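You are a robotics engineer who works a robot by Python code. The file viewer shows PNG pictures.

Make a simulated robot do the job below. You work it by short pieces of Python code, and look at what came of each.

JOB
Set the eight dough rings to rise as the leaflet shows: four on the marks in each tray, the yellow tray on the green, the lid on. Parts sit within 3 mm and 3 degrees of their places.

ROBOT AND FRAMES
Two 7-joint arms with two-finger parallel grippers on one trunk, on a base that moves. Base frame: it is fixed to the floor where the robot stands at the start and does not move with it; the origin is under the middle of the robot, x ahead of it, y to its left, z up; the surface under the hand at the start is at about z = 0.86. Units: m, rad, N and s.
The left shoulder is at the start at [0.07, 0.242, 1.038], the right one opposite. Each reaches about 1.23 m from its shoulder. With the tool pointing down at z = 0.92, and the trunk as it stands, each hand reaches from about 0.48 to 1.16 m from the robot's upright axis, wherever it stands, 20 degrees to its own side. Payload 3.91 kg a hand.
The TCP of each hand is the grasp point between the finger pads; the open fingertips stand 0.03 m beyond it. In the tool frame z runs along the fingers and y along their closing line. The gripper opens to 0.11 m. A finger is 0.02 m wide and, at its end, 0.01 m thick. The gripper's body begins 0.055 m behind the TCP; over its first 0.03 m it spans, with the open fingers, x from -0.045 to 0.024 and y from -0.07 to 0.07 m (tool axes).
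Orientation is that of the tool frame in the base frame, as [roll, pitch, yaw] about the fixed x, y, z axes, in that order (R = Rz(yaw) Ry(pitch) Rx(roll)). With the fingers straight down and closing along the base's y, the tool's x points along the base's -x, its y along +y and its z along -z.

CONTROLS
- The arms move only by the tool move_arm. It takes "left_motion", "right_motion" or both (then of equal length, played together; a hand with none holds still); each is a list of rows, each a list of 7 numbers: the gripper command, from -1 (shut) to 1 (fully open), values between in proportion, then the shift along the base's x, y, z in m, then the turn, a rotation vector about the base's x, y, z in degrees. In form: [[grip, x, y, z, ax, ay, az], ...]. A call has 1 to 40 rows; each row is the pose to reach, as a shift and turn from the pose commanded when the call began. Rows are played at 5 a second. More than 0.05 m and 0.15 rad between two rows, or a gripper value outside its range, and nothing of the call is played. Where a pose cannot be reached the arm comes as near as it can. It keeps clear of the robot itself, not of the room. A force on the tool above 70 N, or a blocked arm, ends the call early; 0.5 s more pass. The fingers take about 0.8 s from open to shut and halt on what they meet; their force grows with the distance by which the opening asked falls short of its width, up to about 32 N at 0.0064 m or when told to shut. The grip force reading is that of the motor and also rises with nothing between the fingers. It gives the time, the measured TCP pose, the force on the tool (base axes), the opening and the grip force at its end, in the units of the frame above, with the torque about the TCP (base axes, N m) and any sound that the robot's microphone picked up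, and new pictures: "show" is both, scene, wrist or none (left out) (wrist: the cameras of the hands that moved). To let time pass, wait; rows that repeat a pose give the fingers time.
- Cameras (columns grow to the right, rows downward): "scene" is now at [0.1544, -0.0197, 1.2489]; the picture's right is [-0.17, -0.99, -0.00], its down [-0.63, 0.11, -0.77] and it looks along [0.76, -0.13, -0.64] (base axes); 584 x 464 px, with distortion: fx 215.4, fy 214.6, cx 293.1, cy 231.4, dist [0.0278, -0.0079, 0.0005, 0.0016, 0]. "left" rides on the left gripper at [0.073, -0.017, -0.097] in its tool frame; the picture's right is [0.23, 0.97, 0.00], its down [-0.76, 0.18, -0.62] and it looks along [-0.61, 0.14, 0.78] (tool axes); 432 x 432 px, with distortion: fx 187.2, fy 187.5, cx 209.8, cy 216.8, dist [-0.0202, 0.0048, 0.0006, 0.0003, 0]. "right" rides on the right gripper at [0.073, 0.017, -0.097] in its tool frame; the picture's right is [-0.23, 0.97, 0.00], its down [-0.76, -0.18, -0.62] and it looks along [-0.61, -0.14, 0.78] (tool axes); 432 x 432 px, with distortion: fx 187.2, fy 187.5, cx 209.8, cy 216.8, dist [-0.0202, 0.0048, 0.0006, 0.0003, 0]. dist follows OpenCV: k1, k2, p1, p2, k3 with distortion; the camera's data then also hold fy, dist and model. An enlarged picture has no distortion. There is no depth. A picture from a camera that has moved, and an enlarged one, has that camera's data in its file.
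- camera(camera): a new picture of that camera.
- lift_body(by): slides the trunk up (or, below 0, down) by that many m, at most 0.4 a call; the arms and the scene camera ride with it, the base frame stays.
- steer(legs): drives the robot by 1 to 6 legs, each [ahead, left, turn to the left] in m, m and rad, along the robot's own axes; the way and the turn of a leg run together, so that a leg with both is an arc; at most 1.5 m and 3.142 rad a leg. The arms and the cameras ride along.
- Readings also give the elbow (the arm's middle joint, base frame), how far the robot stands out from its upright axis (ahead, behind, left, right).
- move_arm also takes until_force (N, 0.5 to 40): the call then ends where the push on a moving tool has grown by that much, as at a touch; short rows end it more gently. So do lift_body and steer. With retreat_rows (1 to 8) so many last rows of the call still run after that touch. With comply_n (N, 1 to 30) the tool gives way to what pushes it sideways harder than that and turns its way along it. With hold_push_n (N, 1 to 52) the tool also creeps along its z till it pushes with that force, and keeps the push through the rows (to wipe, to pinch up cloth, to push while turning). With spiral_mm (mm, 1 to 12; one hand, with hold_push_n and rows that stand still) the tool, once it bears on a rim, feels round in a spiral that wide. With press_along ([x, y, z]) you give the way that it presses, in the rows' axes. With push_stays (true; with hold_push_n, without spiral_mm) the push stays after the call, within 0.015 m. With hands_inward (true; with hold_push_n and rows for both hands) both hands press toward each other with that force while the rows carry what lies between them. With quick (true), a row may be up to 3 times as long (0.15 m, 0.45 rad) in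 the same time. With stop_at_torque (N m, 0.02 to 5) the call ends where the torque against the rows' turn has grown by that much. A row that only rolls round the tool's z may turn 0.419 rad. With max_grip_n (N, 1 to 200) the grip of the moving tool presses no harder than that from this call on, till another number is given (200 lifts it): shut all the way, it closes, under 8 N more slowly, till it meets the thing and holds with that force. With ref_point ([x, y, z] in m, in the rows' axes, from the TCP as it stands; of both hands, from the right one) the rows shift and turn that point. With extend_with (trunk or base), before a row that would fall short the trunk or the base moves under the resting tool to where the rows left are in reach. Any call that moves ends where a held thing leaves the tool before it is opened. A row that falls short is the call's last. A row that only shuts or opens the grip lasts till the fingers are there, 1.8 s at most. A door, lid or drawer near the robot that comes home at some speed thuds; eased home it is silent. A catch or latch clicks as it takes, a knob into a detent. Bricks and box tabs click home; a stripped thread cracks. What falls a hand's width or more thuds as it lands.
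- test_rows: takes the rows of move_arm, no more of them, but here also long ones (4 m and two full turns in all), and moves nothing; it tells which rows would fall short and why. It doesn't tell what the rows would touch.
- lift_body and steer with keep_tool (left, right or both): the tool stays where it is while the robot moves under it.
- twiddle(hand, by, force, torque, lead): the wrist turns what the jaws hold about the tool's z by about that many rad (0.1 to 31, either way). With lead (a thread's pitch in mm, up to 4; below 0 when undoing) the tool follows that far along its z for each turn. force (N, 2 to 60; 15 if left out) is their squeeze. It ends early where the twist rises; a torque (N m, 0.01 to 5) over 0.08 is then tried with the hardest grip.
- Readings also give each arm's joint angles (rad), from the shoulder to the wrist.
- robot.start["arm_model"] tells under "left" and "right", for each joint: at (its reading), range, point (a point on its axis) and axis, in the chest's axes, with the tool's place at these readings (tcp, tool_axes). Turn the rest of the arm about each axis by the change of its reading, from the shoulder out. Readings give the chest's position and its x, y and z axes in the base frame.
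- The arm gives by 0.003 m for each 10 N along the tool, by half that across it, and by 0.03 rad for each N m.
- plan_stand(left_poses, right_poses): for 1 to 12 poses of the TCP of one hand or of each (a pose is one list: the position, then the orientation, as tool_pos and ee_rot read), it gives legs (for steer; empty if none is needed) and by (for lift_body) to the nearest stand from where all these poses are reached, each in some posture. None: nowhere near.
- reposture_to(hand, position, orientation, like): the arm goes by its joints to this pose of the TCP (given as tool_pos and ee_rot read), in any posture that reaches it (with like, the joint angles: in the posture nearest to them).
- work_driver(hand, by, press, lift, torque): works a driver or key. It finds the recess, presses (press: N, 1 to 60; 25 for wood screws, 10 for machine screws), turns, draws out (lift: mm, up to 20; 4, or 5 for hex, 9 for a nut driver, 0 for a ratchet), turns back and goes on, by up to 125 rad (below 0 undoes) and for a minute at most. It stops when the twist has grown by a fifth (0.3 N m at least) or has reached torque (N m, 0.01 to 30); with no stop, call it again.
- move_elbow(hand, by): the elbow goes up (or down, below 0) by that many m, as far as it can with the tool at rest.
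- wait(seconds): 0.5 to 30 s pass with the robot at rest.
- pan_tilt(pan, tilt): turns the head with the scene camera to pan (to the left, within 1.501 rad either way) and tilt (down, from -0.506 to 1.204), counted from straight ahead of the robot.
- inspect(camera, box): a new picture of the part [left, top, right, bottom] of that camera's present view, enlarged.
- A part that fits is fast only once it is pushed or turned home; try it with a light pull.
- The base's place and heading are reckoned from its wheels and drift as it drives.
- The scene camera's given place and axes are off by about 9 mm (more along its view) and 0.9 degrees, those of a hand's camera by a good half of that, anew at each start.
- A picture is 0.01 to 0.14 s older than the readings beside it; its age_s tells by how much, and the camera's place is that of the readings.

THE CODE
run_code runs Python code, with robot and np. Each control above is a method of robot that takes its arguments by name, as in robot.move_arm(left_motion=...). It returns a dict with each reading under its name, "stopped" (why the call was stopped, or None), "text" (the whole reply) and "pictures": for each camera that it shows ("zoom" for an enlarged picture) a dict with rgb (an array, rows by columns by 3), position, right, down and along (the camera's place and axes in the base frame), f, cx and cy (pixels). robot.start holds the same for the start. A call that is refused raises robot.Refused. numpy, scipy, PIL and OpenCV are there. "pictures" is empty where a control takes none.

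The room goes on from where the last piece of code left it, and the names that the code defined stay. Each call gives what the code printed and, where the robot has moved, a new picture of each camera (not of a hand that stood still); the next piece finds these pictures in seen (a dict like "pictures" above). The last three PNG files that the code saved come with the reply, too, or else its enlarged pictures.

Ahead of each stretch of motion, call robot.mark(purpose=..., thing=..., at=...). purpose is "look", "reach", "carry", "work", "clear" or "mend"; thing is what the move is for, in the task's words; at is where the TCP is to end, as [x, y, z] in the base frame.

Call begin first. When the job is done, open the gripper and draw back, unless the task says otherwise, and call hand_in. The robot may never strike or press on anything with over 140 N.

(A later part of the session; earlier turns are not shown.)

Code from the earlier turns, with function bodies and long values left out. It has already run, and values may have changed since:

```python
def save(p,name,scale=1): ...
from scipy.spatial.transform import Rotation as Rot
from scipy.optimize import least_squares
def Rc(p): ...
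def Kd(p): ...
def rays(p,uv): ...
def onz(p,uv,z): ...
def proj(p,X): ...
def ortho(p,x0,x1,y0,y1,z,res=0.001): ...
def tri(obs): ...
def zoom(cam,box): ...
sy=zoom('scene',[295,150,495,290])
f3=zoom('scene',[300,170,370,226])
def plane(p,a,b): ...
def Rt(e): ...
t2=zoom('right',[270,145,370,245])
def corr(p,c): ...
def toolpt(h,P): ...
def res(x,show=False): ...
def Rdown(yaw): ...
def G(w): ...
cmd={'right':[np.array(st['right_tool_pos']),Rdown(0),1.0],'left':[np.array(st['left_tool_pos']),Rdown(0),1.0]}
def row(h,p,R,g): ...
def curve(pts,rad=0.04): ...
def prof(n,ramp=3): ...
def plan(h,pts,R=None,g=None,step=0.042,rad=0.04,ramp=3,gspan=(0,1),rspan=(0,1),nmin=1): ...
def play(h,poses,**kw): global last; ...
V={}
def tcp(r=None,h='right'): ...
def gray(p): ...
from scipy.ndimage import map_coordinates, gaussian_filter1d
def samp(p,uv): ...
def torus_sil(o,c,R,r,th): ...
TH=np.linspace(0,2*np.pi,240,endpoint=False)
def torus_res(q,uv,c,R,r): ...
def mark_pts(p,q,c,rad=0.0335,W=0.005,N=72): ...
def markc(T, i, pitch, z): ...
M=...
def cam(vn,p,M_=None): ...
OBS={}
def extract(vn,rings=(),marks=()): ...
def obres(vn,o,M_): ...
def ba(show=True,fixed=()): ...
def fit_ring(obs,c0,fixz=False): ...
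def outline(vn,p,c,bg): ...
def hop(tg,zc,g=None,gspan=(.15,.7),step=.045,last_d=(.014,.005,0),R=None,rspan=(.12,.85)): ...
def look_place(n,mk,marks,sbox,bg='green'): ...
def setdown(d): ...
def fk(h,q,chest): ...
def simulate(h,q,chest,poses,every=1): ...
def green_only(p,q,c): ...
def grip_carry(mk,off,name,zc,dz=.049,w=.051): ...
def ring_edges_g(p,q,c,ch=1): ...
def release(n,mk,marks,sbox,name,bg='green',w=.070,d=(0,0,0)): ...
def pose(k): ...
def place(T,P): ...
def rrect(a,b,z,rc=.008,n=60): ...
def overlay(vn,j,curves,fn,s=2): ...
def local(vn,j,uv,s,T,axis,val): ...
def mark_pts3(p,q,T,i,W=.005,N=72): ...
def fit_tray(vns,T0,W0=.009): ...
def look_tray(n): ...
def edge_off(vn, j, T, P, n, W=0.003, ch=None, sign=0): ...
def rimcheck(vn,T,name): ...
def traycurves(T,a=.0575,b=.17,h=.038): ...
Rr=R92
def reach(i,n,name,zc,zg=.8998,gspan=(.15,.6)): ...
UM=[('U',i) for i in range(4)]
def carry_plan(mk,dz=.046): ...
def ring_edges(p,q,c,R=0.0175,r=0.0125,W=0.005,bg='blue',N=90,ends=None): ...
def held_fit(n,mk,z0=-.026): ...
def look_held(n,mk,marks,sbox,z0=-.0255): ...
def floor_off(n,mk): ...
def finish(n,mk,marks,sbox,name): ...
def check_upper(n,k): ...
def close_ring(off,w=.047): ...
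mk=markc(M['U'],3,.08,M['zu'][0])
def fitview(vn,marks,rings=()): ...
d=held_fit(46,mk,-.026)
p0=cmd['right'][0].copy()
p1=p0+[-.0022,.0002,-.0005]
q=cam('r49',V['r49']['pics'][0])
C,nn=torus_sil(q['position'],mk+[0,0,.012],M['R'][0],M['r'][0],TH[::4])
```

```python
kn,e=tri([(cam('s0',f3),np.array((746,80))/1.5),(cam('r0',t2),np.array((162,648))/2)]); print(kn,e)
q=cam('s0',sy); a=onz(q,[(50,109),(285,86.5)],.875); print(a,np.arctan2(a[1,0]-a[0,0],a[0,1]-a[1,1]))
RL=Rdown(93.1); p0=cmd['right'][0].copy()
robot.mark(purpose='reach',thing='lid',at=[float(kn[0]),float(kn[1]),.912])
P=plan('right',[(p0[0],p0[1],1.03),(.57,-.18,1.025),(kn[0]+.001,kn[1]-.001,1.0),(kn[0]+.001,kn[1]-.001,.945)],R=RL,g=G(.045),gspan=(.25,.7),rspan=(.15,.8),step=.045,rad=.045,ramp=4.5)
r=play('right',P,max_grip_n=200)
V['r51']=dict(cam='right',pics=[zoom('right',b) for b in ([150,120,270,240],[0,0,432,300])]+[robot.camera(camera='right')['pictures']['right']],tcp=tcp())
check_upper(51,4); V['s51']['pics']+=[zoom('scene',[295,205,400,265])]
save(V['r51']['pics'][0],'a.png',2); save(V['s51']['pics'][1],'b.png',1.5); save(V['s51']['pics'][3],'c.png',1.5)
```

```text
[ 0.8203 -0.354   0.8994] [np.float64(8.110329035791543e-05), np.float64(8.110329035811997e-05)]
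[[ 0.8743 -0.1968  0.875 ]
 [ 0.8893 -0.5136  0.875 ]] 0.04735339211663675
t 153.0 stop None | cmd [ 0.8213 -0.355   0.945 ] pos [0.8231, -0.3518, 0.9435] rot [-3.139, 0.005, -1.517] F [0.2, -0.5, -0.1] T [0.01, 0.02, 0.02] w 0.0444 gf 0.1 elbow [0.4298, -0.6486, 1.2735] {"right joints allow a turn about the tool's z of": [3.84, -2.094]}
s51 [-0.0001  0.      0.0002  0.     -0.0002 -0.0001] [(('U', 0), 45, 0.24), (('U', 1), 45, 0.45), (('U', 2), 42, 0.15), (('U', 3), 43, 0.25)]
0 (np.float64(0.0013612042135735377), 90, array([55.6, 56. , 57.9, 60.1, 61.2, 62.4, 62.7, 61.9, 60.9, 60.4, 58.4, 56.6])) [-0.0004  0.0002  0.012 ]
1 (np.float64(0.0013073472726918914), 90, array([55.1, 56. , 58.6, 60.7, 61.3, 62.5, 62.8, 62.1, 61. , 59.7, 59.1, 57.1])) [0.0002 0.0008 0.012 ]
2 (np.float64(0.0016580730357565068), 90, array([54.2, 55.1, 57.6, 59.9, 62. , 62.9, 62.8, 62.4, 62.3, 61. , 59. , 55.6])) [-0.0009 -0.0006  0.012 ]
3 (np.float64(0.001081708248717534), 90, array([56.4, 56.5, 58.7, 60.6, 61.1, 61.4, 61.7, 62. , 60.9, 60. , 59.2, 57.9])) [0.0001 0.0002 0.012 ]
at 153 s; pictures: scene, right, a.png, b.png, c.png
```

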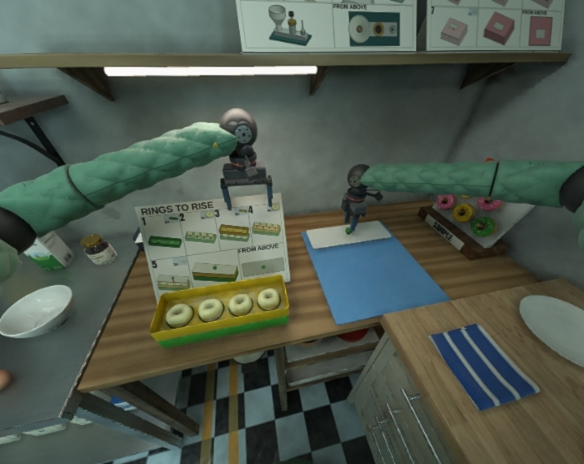

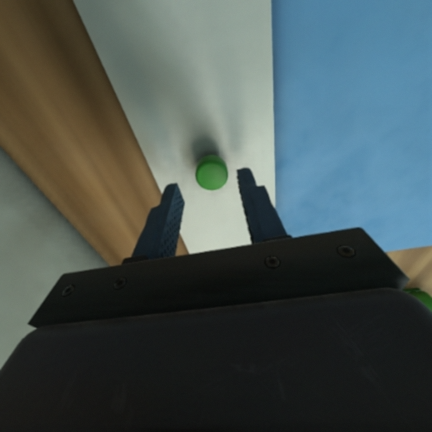

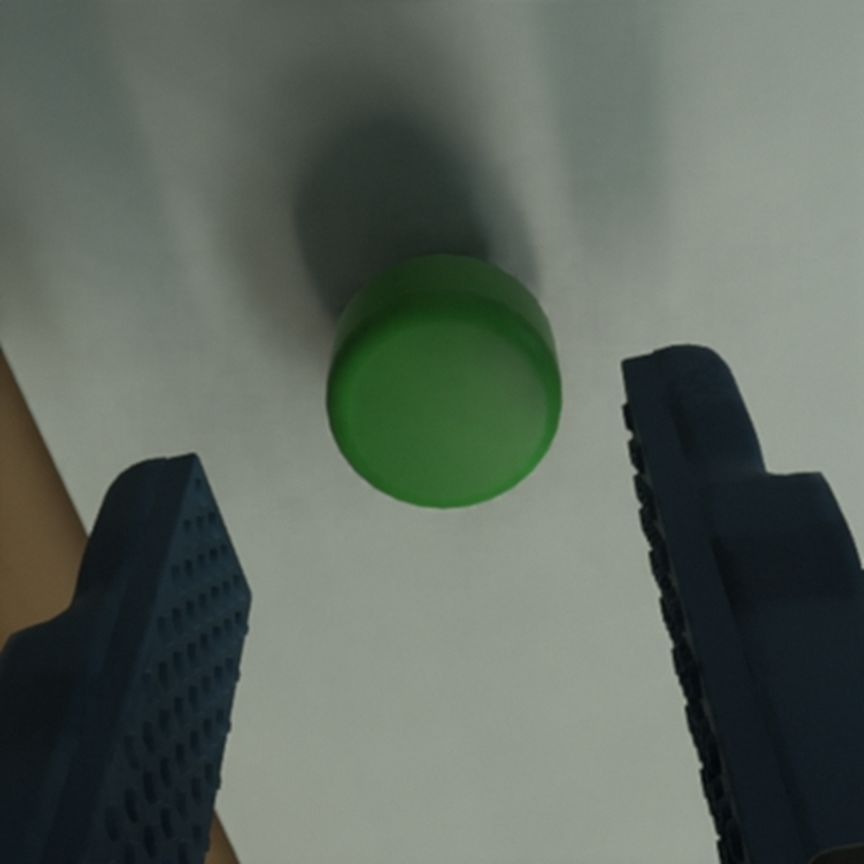

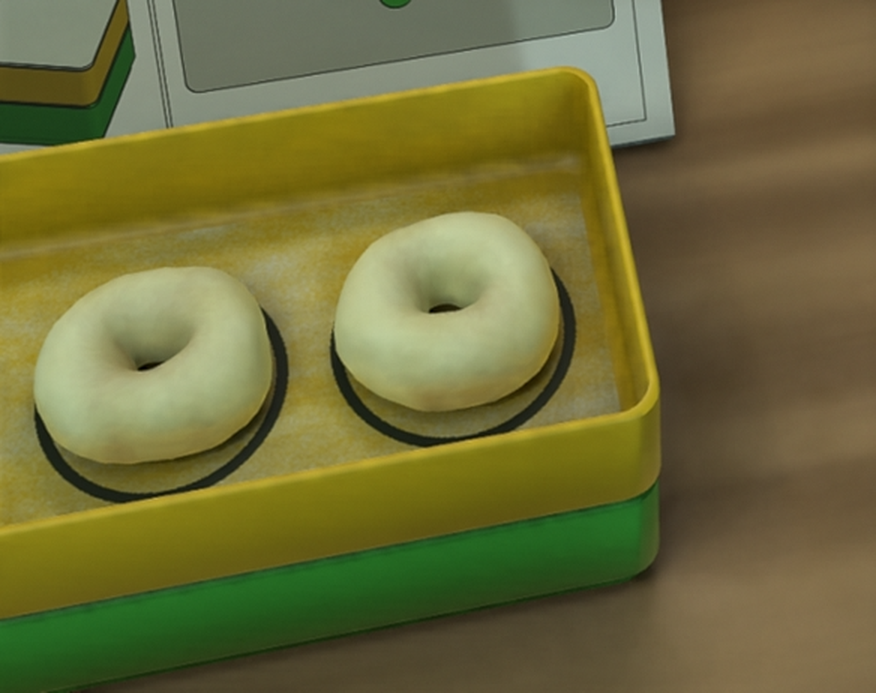

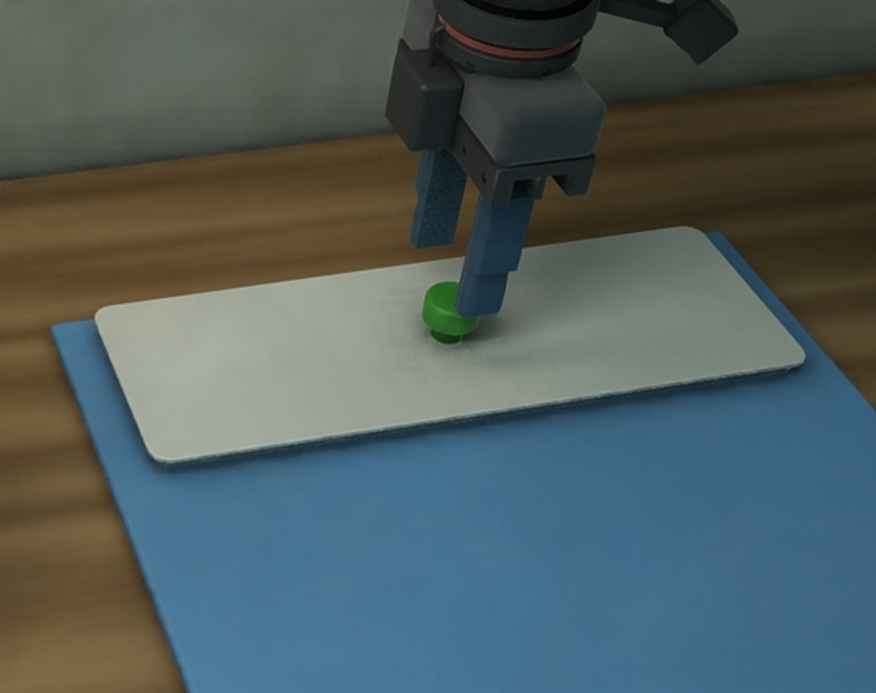

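```python
LA,LB=.0575,.17
def lid_edges(p,q,T,W):
    out=[]; d=np.arange(-W,W,.0001)
    S=[((sx*LA,y,0),(sx,0,0)) for sx in (1,-1) for y in np.arange(-.155,.156,.005)]+[((x,sy*LB,0),(0,sy,0)) for sy in (1,-1) for x in np.arange(-.045,.046,.003)]
    X=np.array([s[0] for s in S]); N=np.array([s[1] for s in S],float)
    UV=proj(q,place(T,(X[:,None]+d[None,:,None]*N[:,None]).reshape(-1,3))).reshape(len(S),len(d),2); SS=samp(p,UV)
    for n,uv,s in zip(N,UV,SS):
        if np.isnan(s).any(): continue
        c=s[3]
        if c.mean()<70 or c.max()>1.3*c.min(): continue
        g=np.linalg.norm(gaussian_filter1d(s,3,axis=0,order=1),axis=1); i=np.argmax(g)
        if g[i]>1.2 and 3<i<len(d)-4: out.append(np.r_[uv[i],n[:2]])
    return np.array(out).reshape(-1,4)
def fit_lid(views,T0,free=(0,1,2,5),Ws=(.007,.003,.002),dims=False):
    T=np.array(T0,float); free=list(free); dd=np.zeros(2)
    for W in Ws:
        ob=[]
        for vn,j in views:
            p=V[vn]['pics'][j]; q=cam(vn,p); E=lid_edges(p,q,T,W)
            if len(E): ob.append((q,rays(q,E[:,:2]),E[:,2:]))
        def f(x,split=False):
            T_=T.copy(); T_[free]=x[:len(free)]; R=Rot.from_euler('xyz',T_[3:]).as_matrix(); out=[]; e=x[len(free):] if dims else (0,0)
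            for q,v,n in ob:
                o=R.T@(q['position']-T_[:3]); v=v@R; X=o+v*(-o[2]/v[:,2])[:,None]
                out.append((X[:,:2]*n).sum(1)-np.abs(n)@[LA+e[0],LB+e[1]])
            return out if split else np.concatenate(out)
        x=least_squares(f,np.r_[T[free],dd] if dims else T[free],loss='soft_l1',f_scale=.0003,x_scale=.001).x
        e=f(x,True); T[free]=x[:len(free)]
    print('lid',T,x[len(free):],[(len(a),round(float(np.median(np.abs(a)))*1000,2)) for a in e]); return T
TL=fit_lid([('r51',2),('s51',3)],[.824,-.355,.875,0,0,.05])
fit_lid([('r51',2),('s51',3)],TL,dims=True)
fit_lid([('s51',3)],TL); fit_lid([('r51',2)],TL,free=(0,2,5))
q=cam('r51',V['r51']['pics'][0])
print(tri([(q,(444/2-.25,403/2-.25)),(cam('s0',f3),np.array((746,80))/1.5),(cam('s51',V['s51']['pics'][3]),(451/1.5,298/1.5))]))
print(onz(q,np.array([(326,400),(562,400),(444,507),(444,403)])/2-.25,.898),tcp()[0])
```

```text
lid [ 0.8207 -0.3543  0.8757  0.      0.      0.0539] [] [(69, 0.21), (182, 0.28)]
lid [ 0.821  -0.3546  0.8751  0.      0.      0.0527] [0.0004 0.0004] [(67, 0.16), (181, 0.23)]
lid [ 0.8192 -0.3536  0.8769  0.      0.      0.0539] [] [(182, 0.18)]
lid [ 0.8209 -0.3543  0.8759  0.      0.      0.0516] [] [(69, 0.18)]
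(array([ 0.821 , -0.3543,  0.8987]), [np.float64(0.0007687613710232326), np.float64(0.00041692837383025733), np.float64(0.0007171832417486235)])
[[ 0.8342 -0.3574  0.898 ]
 [ 0.8069 -0.3526  0.898 ]
 [ 0.823  -0.3407  0.898 ]
 [ 0.8206 -0.3546  0.898 ]] [ 0.8231 -0.3518  0.9435]
at 153 s; pictures: none, as the robot has not moved
```

```python
r=play('right',plan('right',[(.8210,-.3558,.9115)],step=.014,ramp=2.5))
if np.linalg.norm(np.array(r['right_tool_pos'][:2])-[.8208,-.3544])<.003 and abs(r['right_ft_force'][2])<3:
    r=play('right',[(cmd['right'][0],RL,-1)])
    robot.mark(purpose='carry',thing='lid',at=[.526,.119,.99])
    r=play('right',plan('right',[cmd['right'][0]+[0,0,.025],cmd['right'][0]+[-.03,0,.07]],step=.022,ramp=2.5))
V['r52']=dict(cam='right',pics=[zoom('right',b) for b in ([150,120,270,240],)]+[robot.camera(camera='right')['pictures']['right']],tcp=tcp())
V['s52']=dict(cam='scene',pics=[zoom('scene',[295,195,405,265])])
t=tcp()[0]
TL=fit_lid([('r52',1),('s52',0)],np.r_[t+[0,0,-.036],0,0,.053],free=range(6)); print(TL[:3]-t)
save(V['r52']['pics'][0],'a.png',2); save(V['s52']['pics'][0],'b.png',1.5)
```

```text
t 154.1 stop None | cmd [ 0.821  -0.3558  0.9115] pos [0.8191, -0.3531, 0.9125] rot [-3.141, 0.005, -1.517] F [0.6, -0.3, 0.2] T [-0.01, 0.03, 0.01] w 0.0444 gf 0.1 elbow [0.4318, -0.6472, 1.2567] {"right joints allow a turn about the tool's z of": [3.84, -2.094]}
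t 155.1 stop None | cmd [ 0.821  -0.3558  0.9115] pos [0.8213, -0.3544, 0.9127] rot [-3.141, -0.002, -1.516] F [-0.1, -0.1, -0.6] T [-0.02, 0.0, 0.02] w 0.0268 gf 32.7 elbow [0.4325, -0.6461, 1.2566] {'left_mean force': [0.27, 0.1, -0.08], 'right_mean force': [-0.1, -0.16, -0.17], "right joints allow a turn about the tool's z of": [3.84, -2.094]}
t 156.6 stop None | cmd [ 0.791  -0.3558  0.9815] pos [0.7899, -0.3562, 0.9824] rot [-3.141, -0.002, -1.516] F [0.5, -0.2, -1.6] T [-0.02, 0.0, -0.05] w 0.0268 gf 32.0 elbow [0.4033, -0.6681, 1.2868] {"right joints allow a turn about the tool's z of": [3.84, -2.094]}
lid [ 0.7913 -0.3539  0.9444 -0.0023 -0.0223  0.0521] [] [(63, 0.07), (120, 0.27)]
[ 0.0014  0.0023 -0.038 ]
at 157 s; pictures: scene, right, a.png, b.png
```

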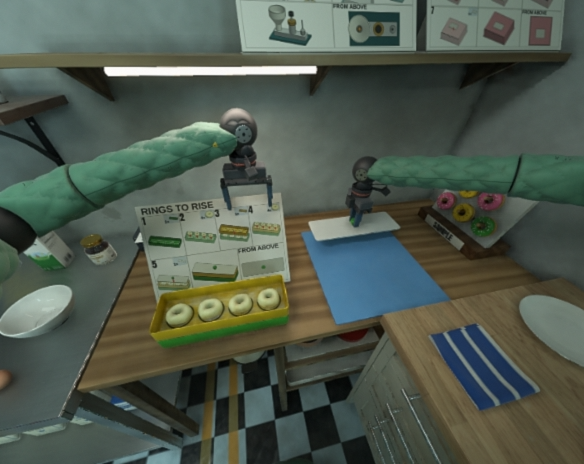

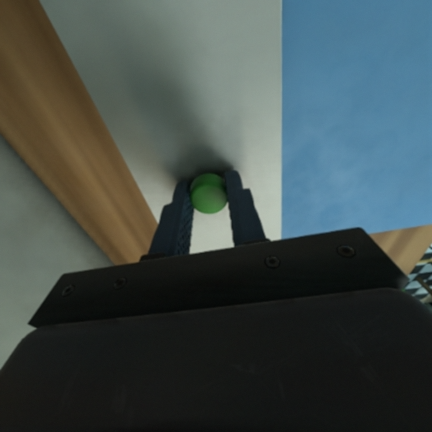

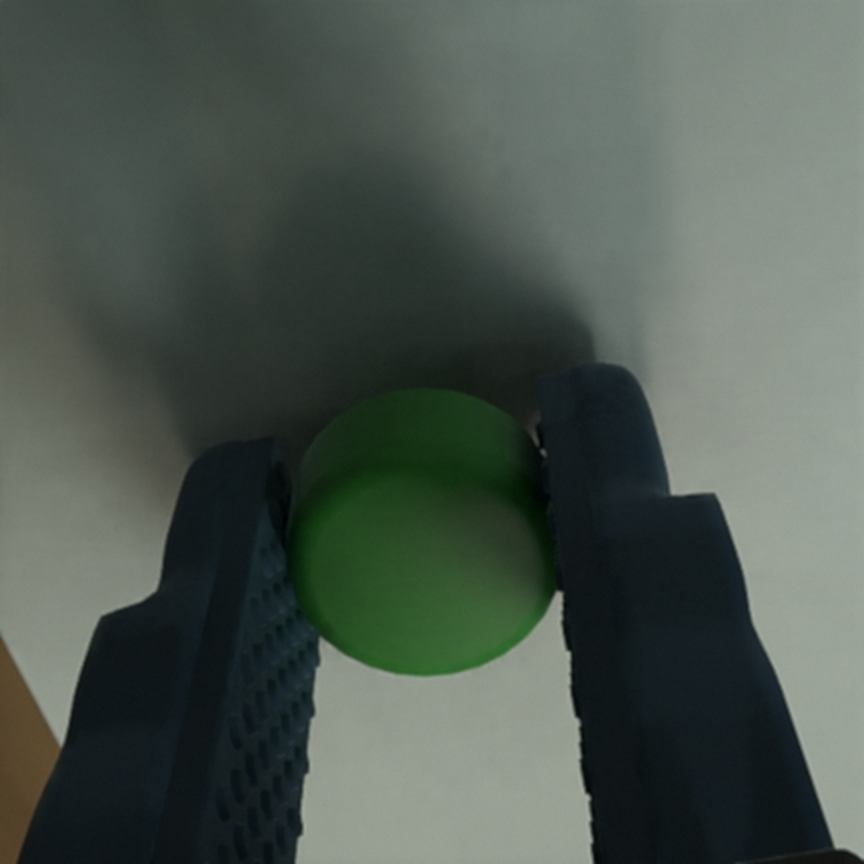

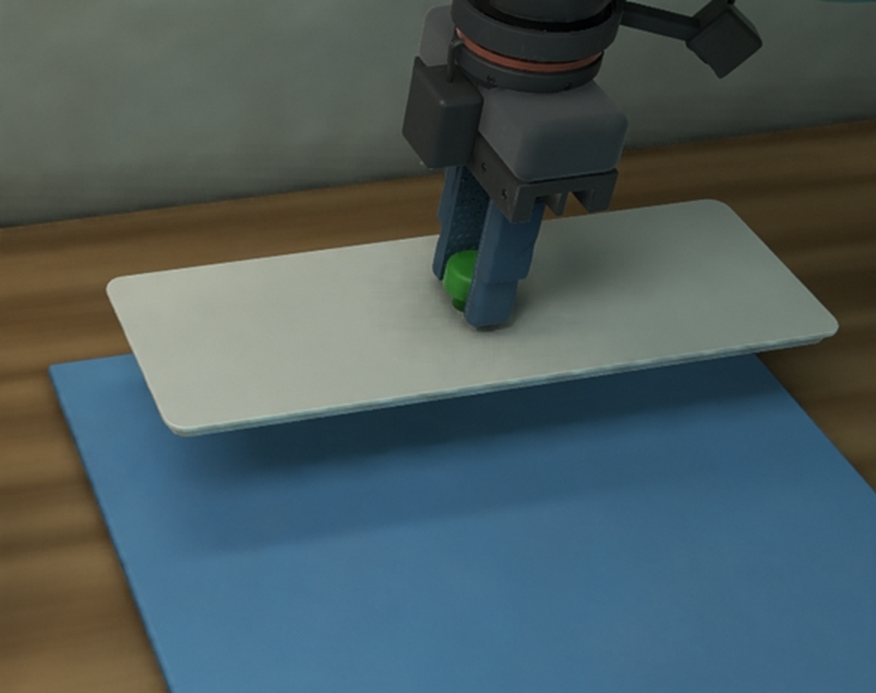

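```python
RU=Rot.from_euler('z',M['U'][2]-.053).as_matrix()@RL
tg=np.array([M['U'][0]+.001,M['U'][1]-.0008,1.0025])
P=plan('right',[(.555,-.32,1.028),(tg[0],tg[1]-.008,1.028),tg],R=RU,step=.04,rad=.06,ramp=4.5); print(len(P))
r=play('right',P)
def look_lid(n):
    V['r%d'%n]=dict(cam='right',pics=[zoom('right',b) for b in ([190,0,400,240],)]+[robot.camera(camera='right')['pictures']['right']],tcp=tcp())
    V['s%d'%n]=dict(cam='scene',pics=[zoom('scene',b) for b in ([140,280,225,355],[230,268,305,335],[135,265,305,355])])
    save(V['r%d'%n]['pics'][0],'a.png',2); save(V['s%d'%n]['pics'][0],'b.png',1.5); save(V['s%d'%n]['pics'][1],'c.png',1.5)
look_lid(53); t=tcp()[0]; TU=pose('U')
T0=np.r_[t+[0,0,-.037],0,0,.041]
fit_lid([('r53',1)],T0,free=(0,2,3,5)); TL=fit_lid([('s53',0),('s53',1)],T0,free=(0,1,5)); fit_lid([('s53',0),('s53',1)],T0,free=(0,1,2,3,5)); print(TU)
rimcheck('s51',TU,'yellow'); rimcheck('s53',TU,'yellow')
```

```text
21
t 161.8 stop None | cmd [0.5271 0.1184 1.0025] pos [0.5242, 0.1197, 1.003] rot [-3.141, 0.003, -1.525] F [-0.1, -0.6, -1.5] T [0.0, 0.0, -0.02] w 0.0268 gf 32.4 elbow [0.5979, -0.3685, 1.2849] {"right joints allow a turn about the tool's z of": [2.793, -3.142]}
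lid [0.5258 0.1197 0.9662 0.0044 0.     0.0451] [] [(63, 0.07)]
lid [0.5246 0.121  0.966  0.     0.     0.0437] [] [(84, 0.22), (92, 0.39)]
lid [ 0.5228  0.1212  0.9687 -0.0158  0.      0.0329] [] [(84, 0.22), (92, 0.19)]
[0.5261 0.1192 0.9128 0.     0.     0.0412]
yellow s51 near inner L [0.3 0.3 0.3 0.3] R [0.2 0.1 0.1 0.1] right end [0.6 1.3 0.5] left end [-0.8 -0.5 -0.6]
yellow s53 near inner L [0.3 0.3 0.3 0.2] R [ 0.1  0.1  0.  -0. ] right end [0.3 0.4 0.1] left end [-0.7 -0.7 -0.7]
at 162 s; pictures: scene, right, a.png, b.png, c.png
```

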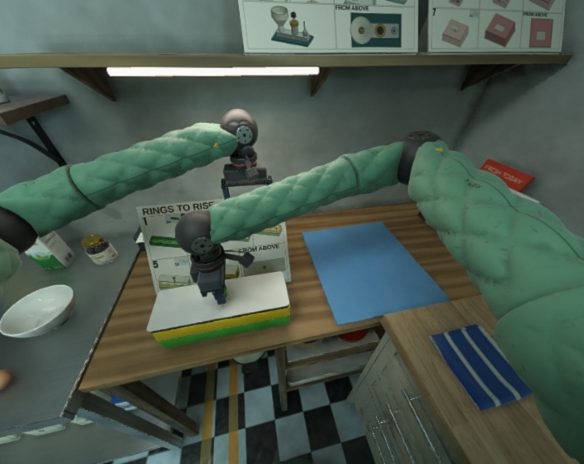

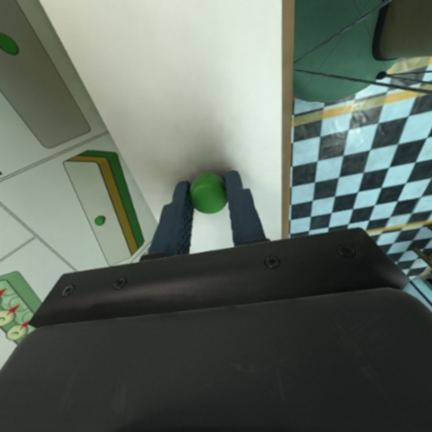

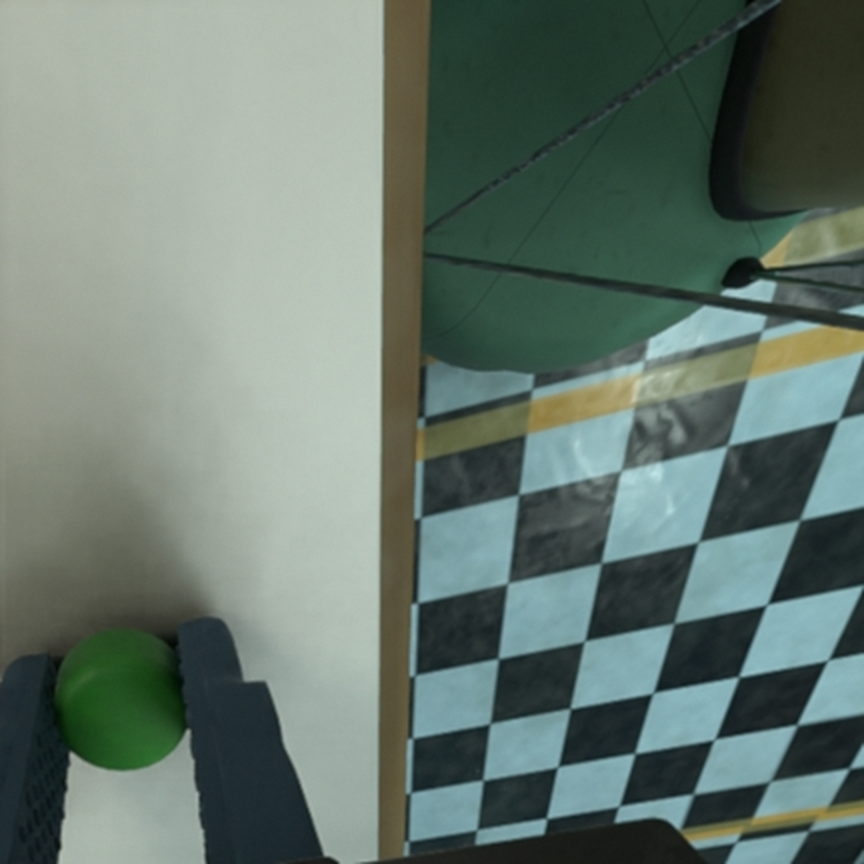

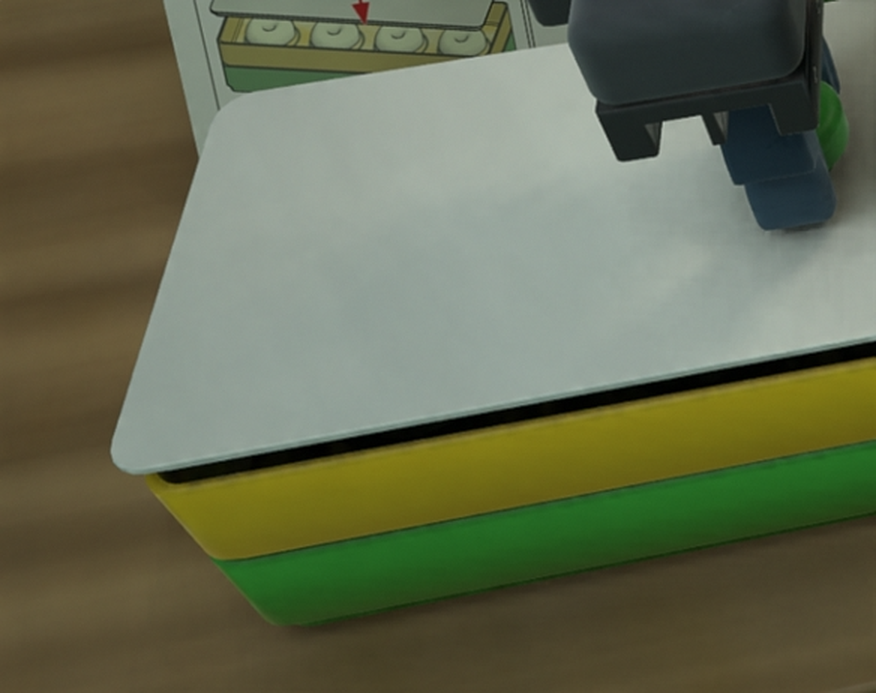

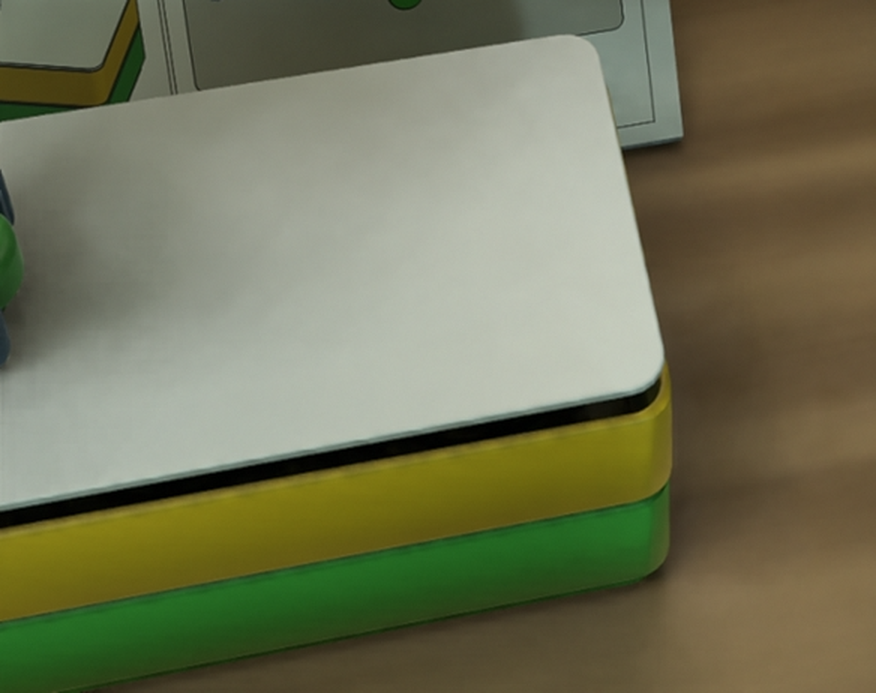

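```python
RU2=Rot.from_rotvec([-.0015,0,-.0022]).as_matrix()@RU
p0=cmd['right'][0].copy(); d=np.array([0,-.0015,0]); keep=p0+d
r=play('right',[(p0+d+[0,0,-z],RU2,-1) for z in (.003,.0055,.008,.0105,.0125,.015)],until_force=6)
look_lid(54); t=tcp()[0]; T0=np.r_[t+[0,0,-.037],0,0,.041]
fit_lid([('r54',1)],T0,free=(0,2,3,5)); TL=fit_lid([('s54',0),('s54',1)],T0,free=(0,1,5))
```

```text
t 163.7 stop stopped in row 6 (right hand): the force on the tool changed by as much as was asked; the commanded pose now lies on the row's line, as far along as the tool got | cmd [0.5271 0.1169 0.9875] pos [0.5244, 0.1183, 0.9917] rot [-3.141, 0.003, -1.527] F [-0.2, 0.1, -1.3] T [0.04, -0.02, -0.01] w 0.0268 gf 31.8 elbow [0.5964, -0.3713, 1.2751] {"right joints allow a turn about the tool's z of": [2.793, -3.142], 'stopped in row 6 (right hand)': "the force on the tool changed by as much as was asked; the commanded pose now lies on the row's line, as far along as the tool got"}
lid [ 0.5243  0.1183  0.9547 -0.0022  0.      0.0447] [] [(64, 0.04)]
lid [0.525  0.1181 0.9547 0.     0.     0.0439] [] [(86, 0.37), (93, 0.25)]
at 164 s; pictures: scene, right, a.png, b.png, c.png
```

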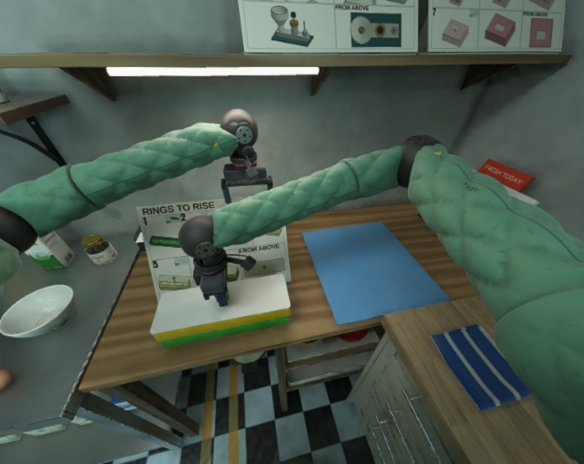

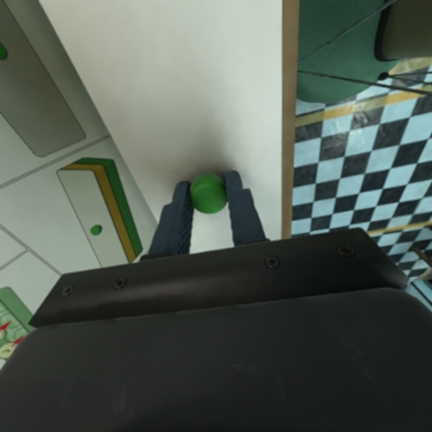

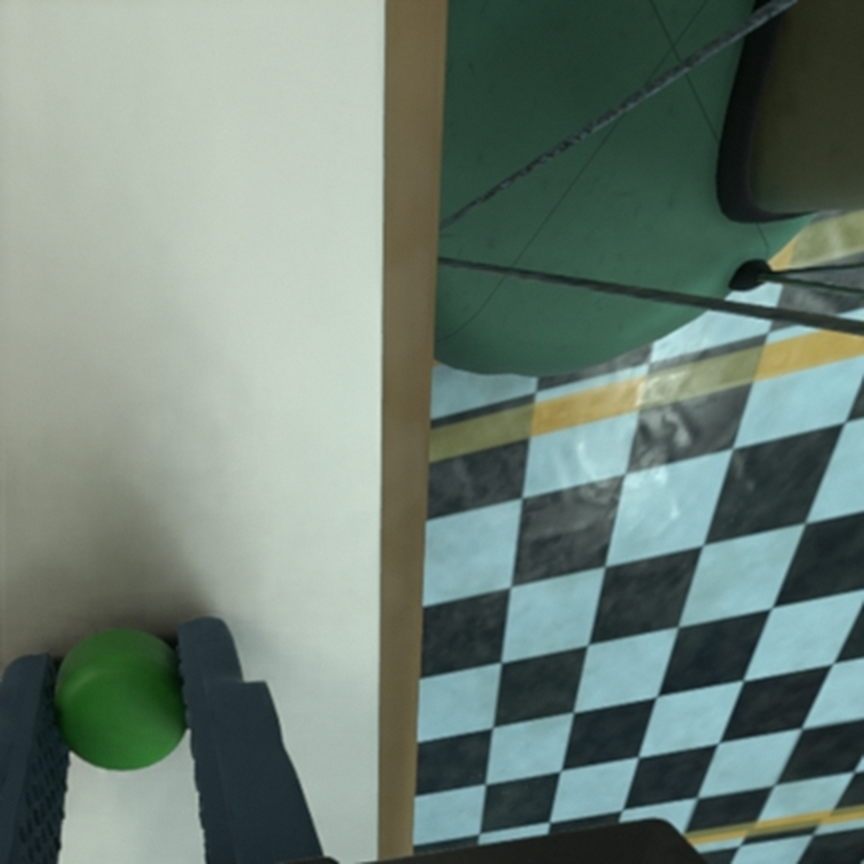

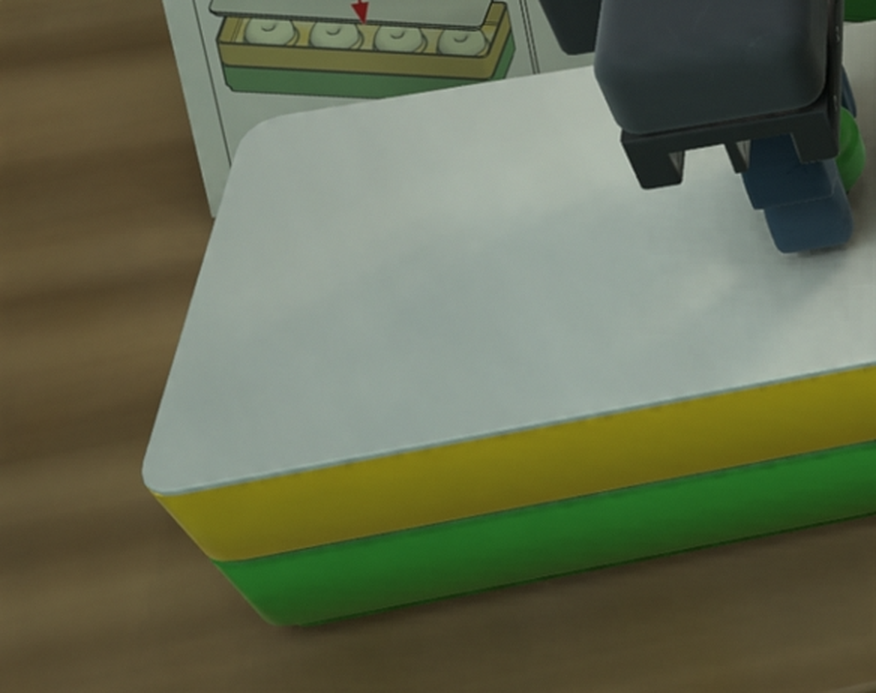

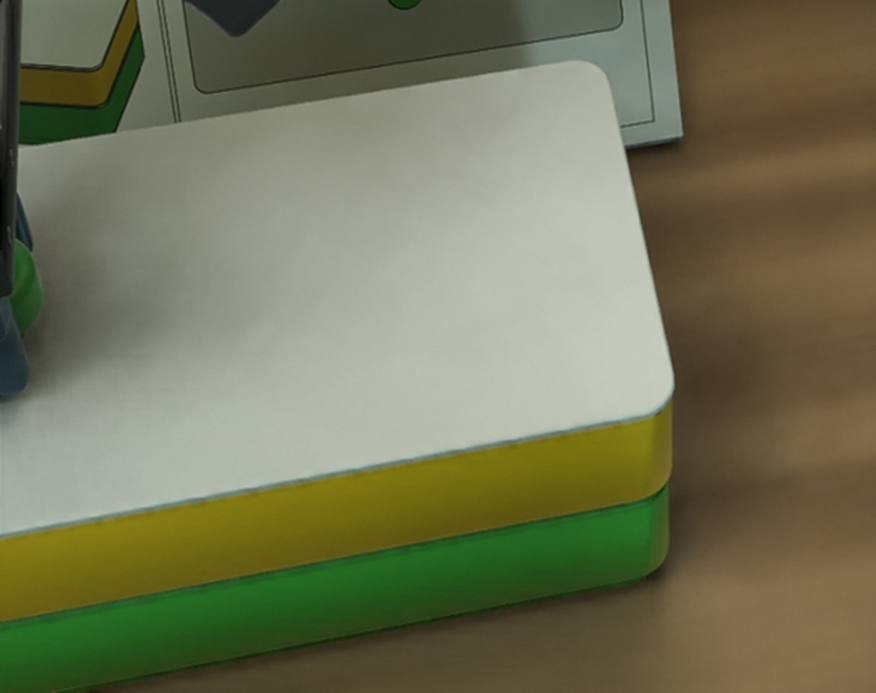

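```python
p0=cmd['right'][0].copy(); p1=p0+[.0007,.001,-.0012]
robot.mark(purpose='clear',thing='lid',at=[.51,-.12,1.13])
r=play('right',[(p1,RU2,-1),(p1,RU2,G(.06))])
if r['right_gripper_width']>.05:
    r=play('right',plan('right',[(p1[0],p1[1],1.09),(.51,-.12,1.13)],g=1.0,gspan=(.1,.8),step=.04,rad=.05,ramp=4))
V['r55']=dict(cam='right',pics=[robot.camera(camera='right')['pictures']['right']],tcp=tcp())
V['s55']=dict(cam='scene',pics=[zoom('scene',b) for b in ([140,280,225,355],[230,268,305,335],[135,255,305,355])])
TL=fit_lid([('s55',0),('s55',1)],[.526,.119,.954,0,0,.041],free=(0,1,5)); fit_lid([('s55',0),('s55',1),('r55',0)],TL,free=(0,1,2,3,5)); print(TU,pose('G'))
u=proj(cam('r55',V['r55']['pics'][0]),[[.533,-.05,.93]])[0]; print(u)
save(zoom('right',[max(0,u[0]-80),max(0,u[1]-70),u[0]+80,u[1]+90]),'a.png',2); save(V['s55']['pics'][2],'b.png',1.6); save(zoom('left',[230,0,432,120]),'c.png',2)
```

```text
t 164.4 stop None | cmd [0.5251 0.1193 0.9905] pos [0.5255, 0.1196, 0.9907] rot [-3.141, 0.002, -1.527] F [-0.7, -0.1, 0.4] T [-0.03, 0.02, 0.0] w 0.0598 gf 0.0 elbow [0.5967, -0.3647, 1.2781] {"right joints allow a turn about the tool's z of": [2.793, -3.142]}
t 167.9 stop None | cmd [ 0.51 -0.12  1.13] pos [0.5138, -0.1201, 1.1295] rot [-3.139, 0.003, -1.527] F [-0.8, -0.8, -0.2] T [0.0, -0.01, 0.02] w 0.1099 gf 0.1 elbow [0.4556, -0.6153, 1.3412] {"right joints allow a turn about the tool's z of": [3.142, -2.793]}
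lid [0.5254 0.1188 0.954  0.     0.     0.0425] [] [(100, 0.18), (92, 0.21)]
lid [ 0.5254  0.1188  0.9539 -0.0013  0.      0.041 ] [] [(100, 0.09), (92, 0.2), (95, 0.3)]
[0.5261 0.1192 0.9128 0.     0.     0.0412] [0.5265 0.1206 0.8699 0.     0.     0.041 ]
[205.2472 174.1983]
at 168 s; pictures: scene, right, a.png, b.png, c.png
```

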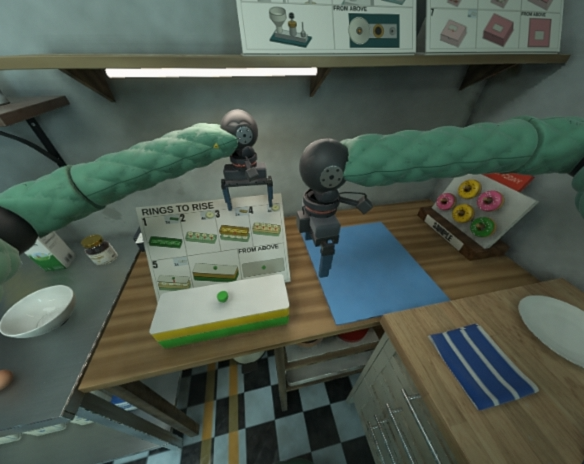

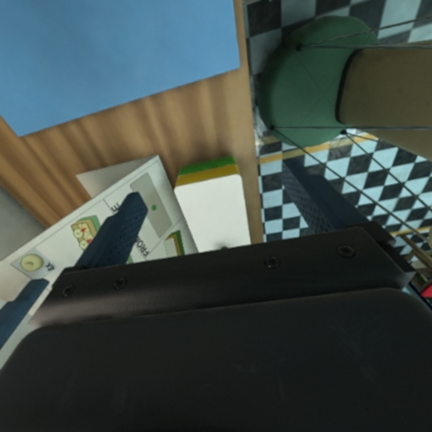

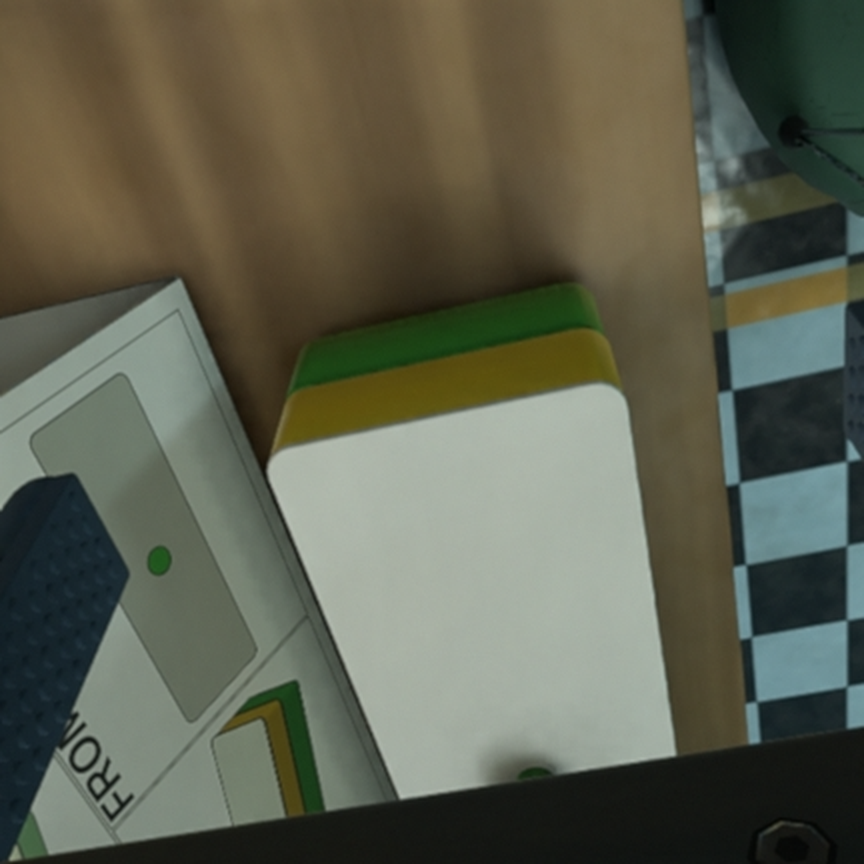

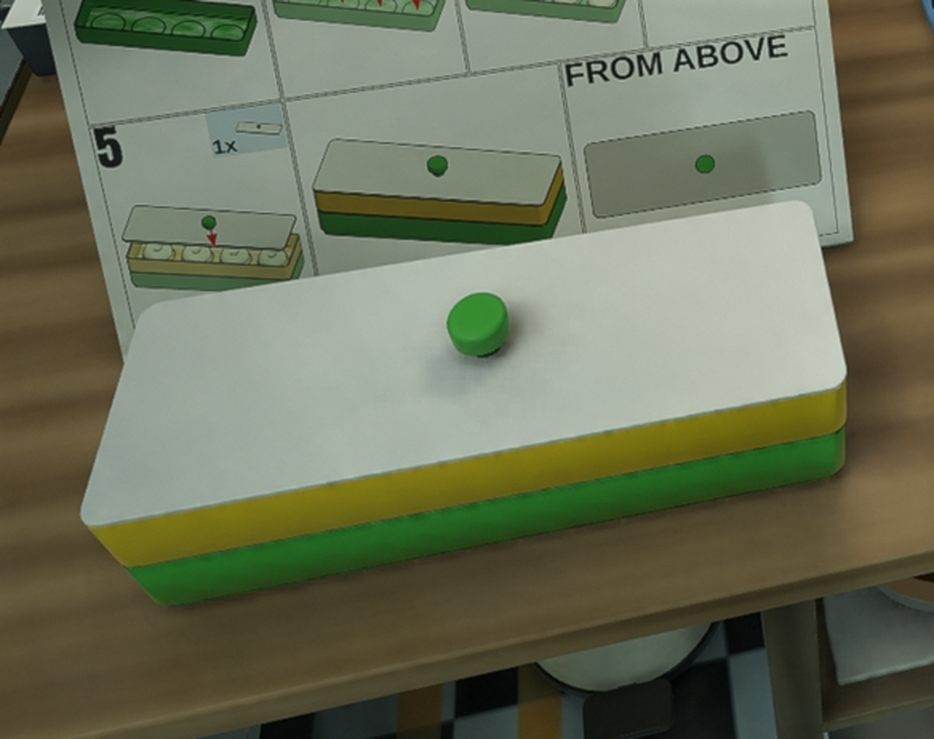

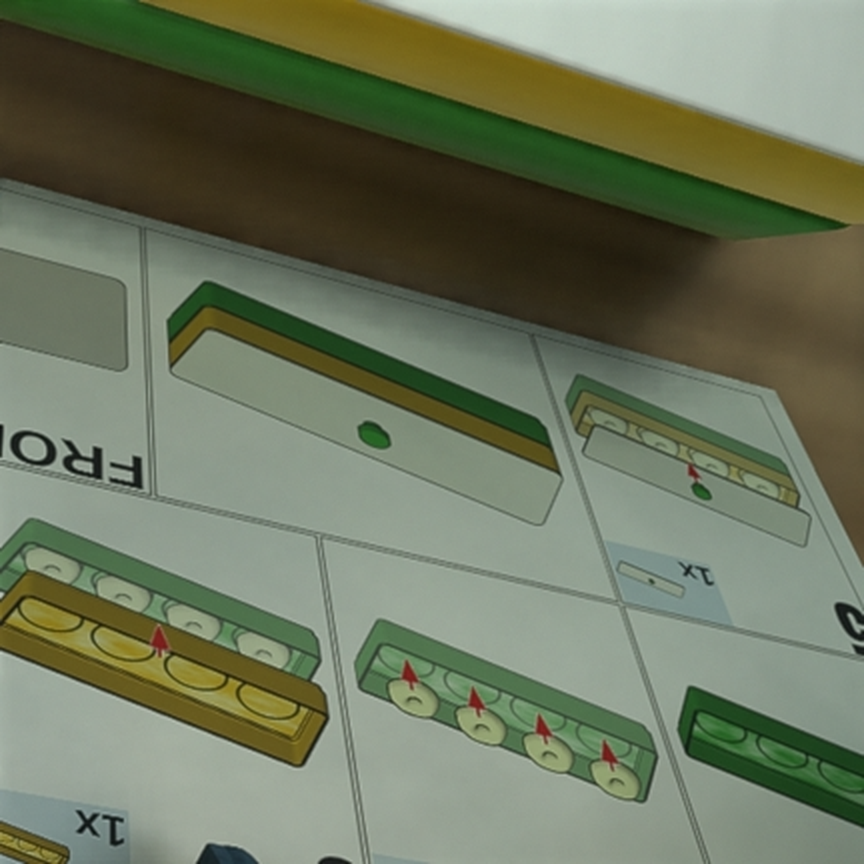

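Request:
hand_in()

```text
Handed in.
```

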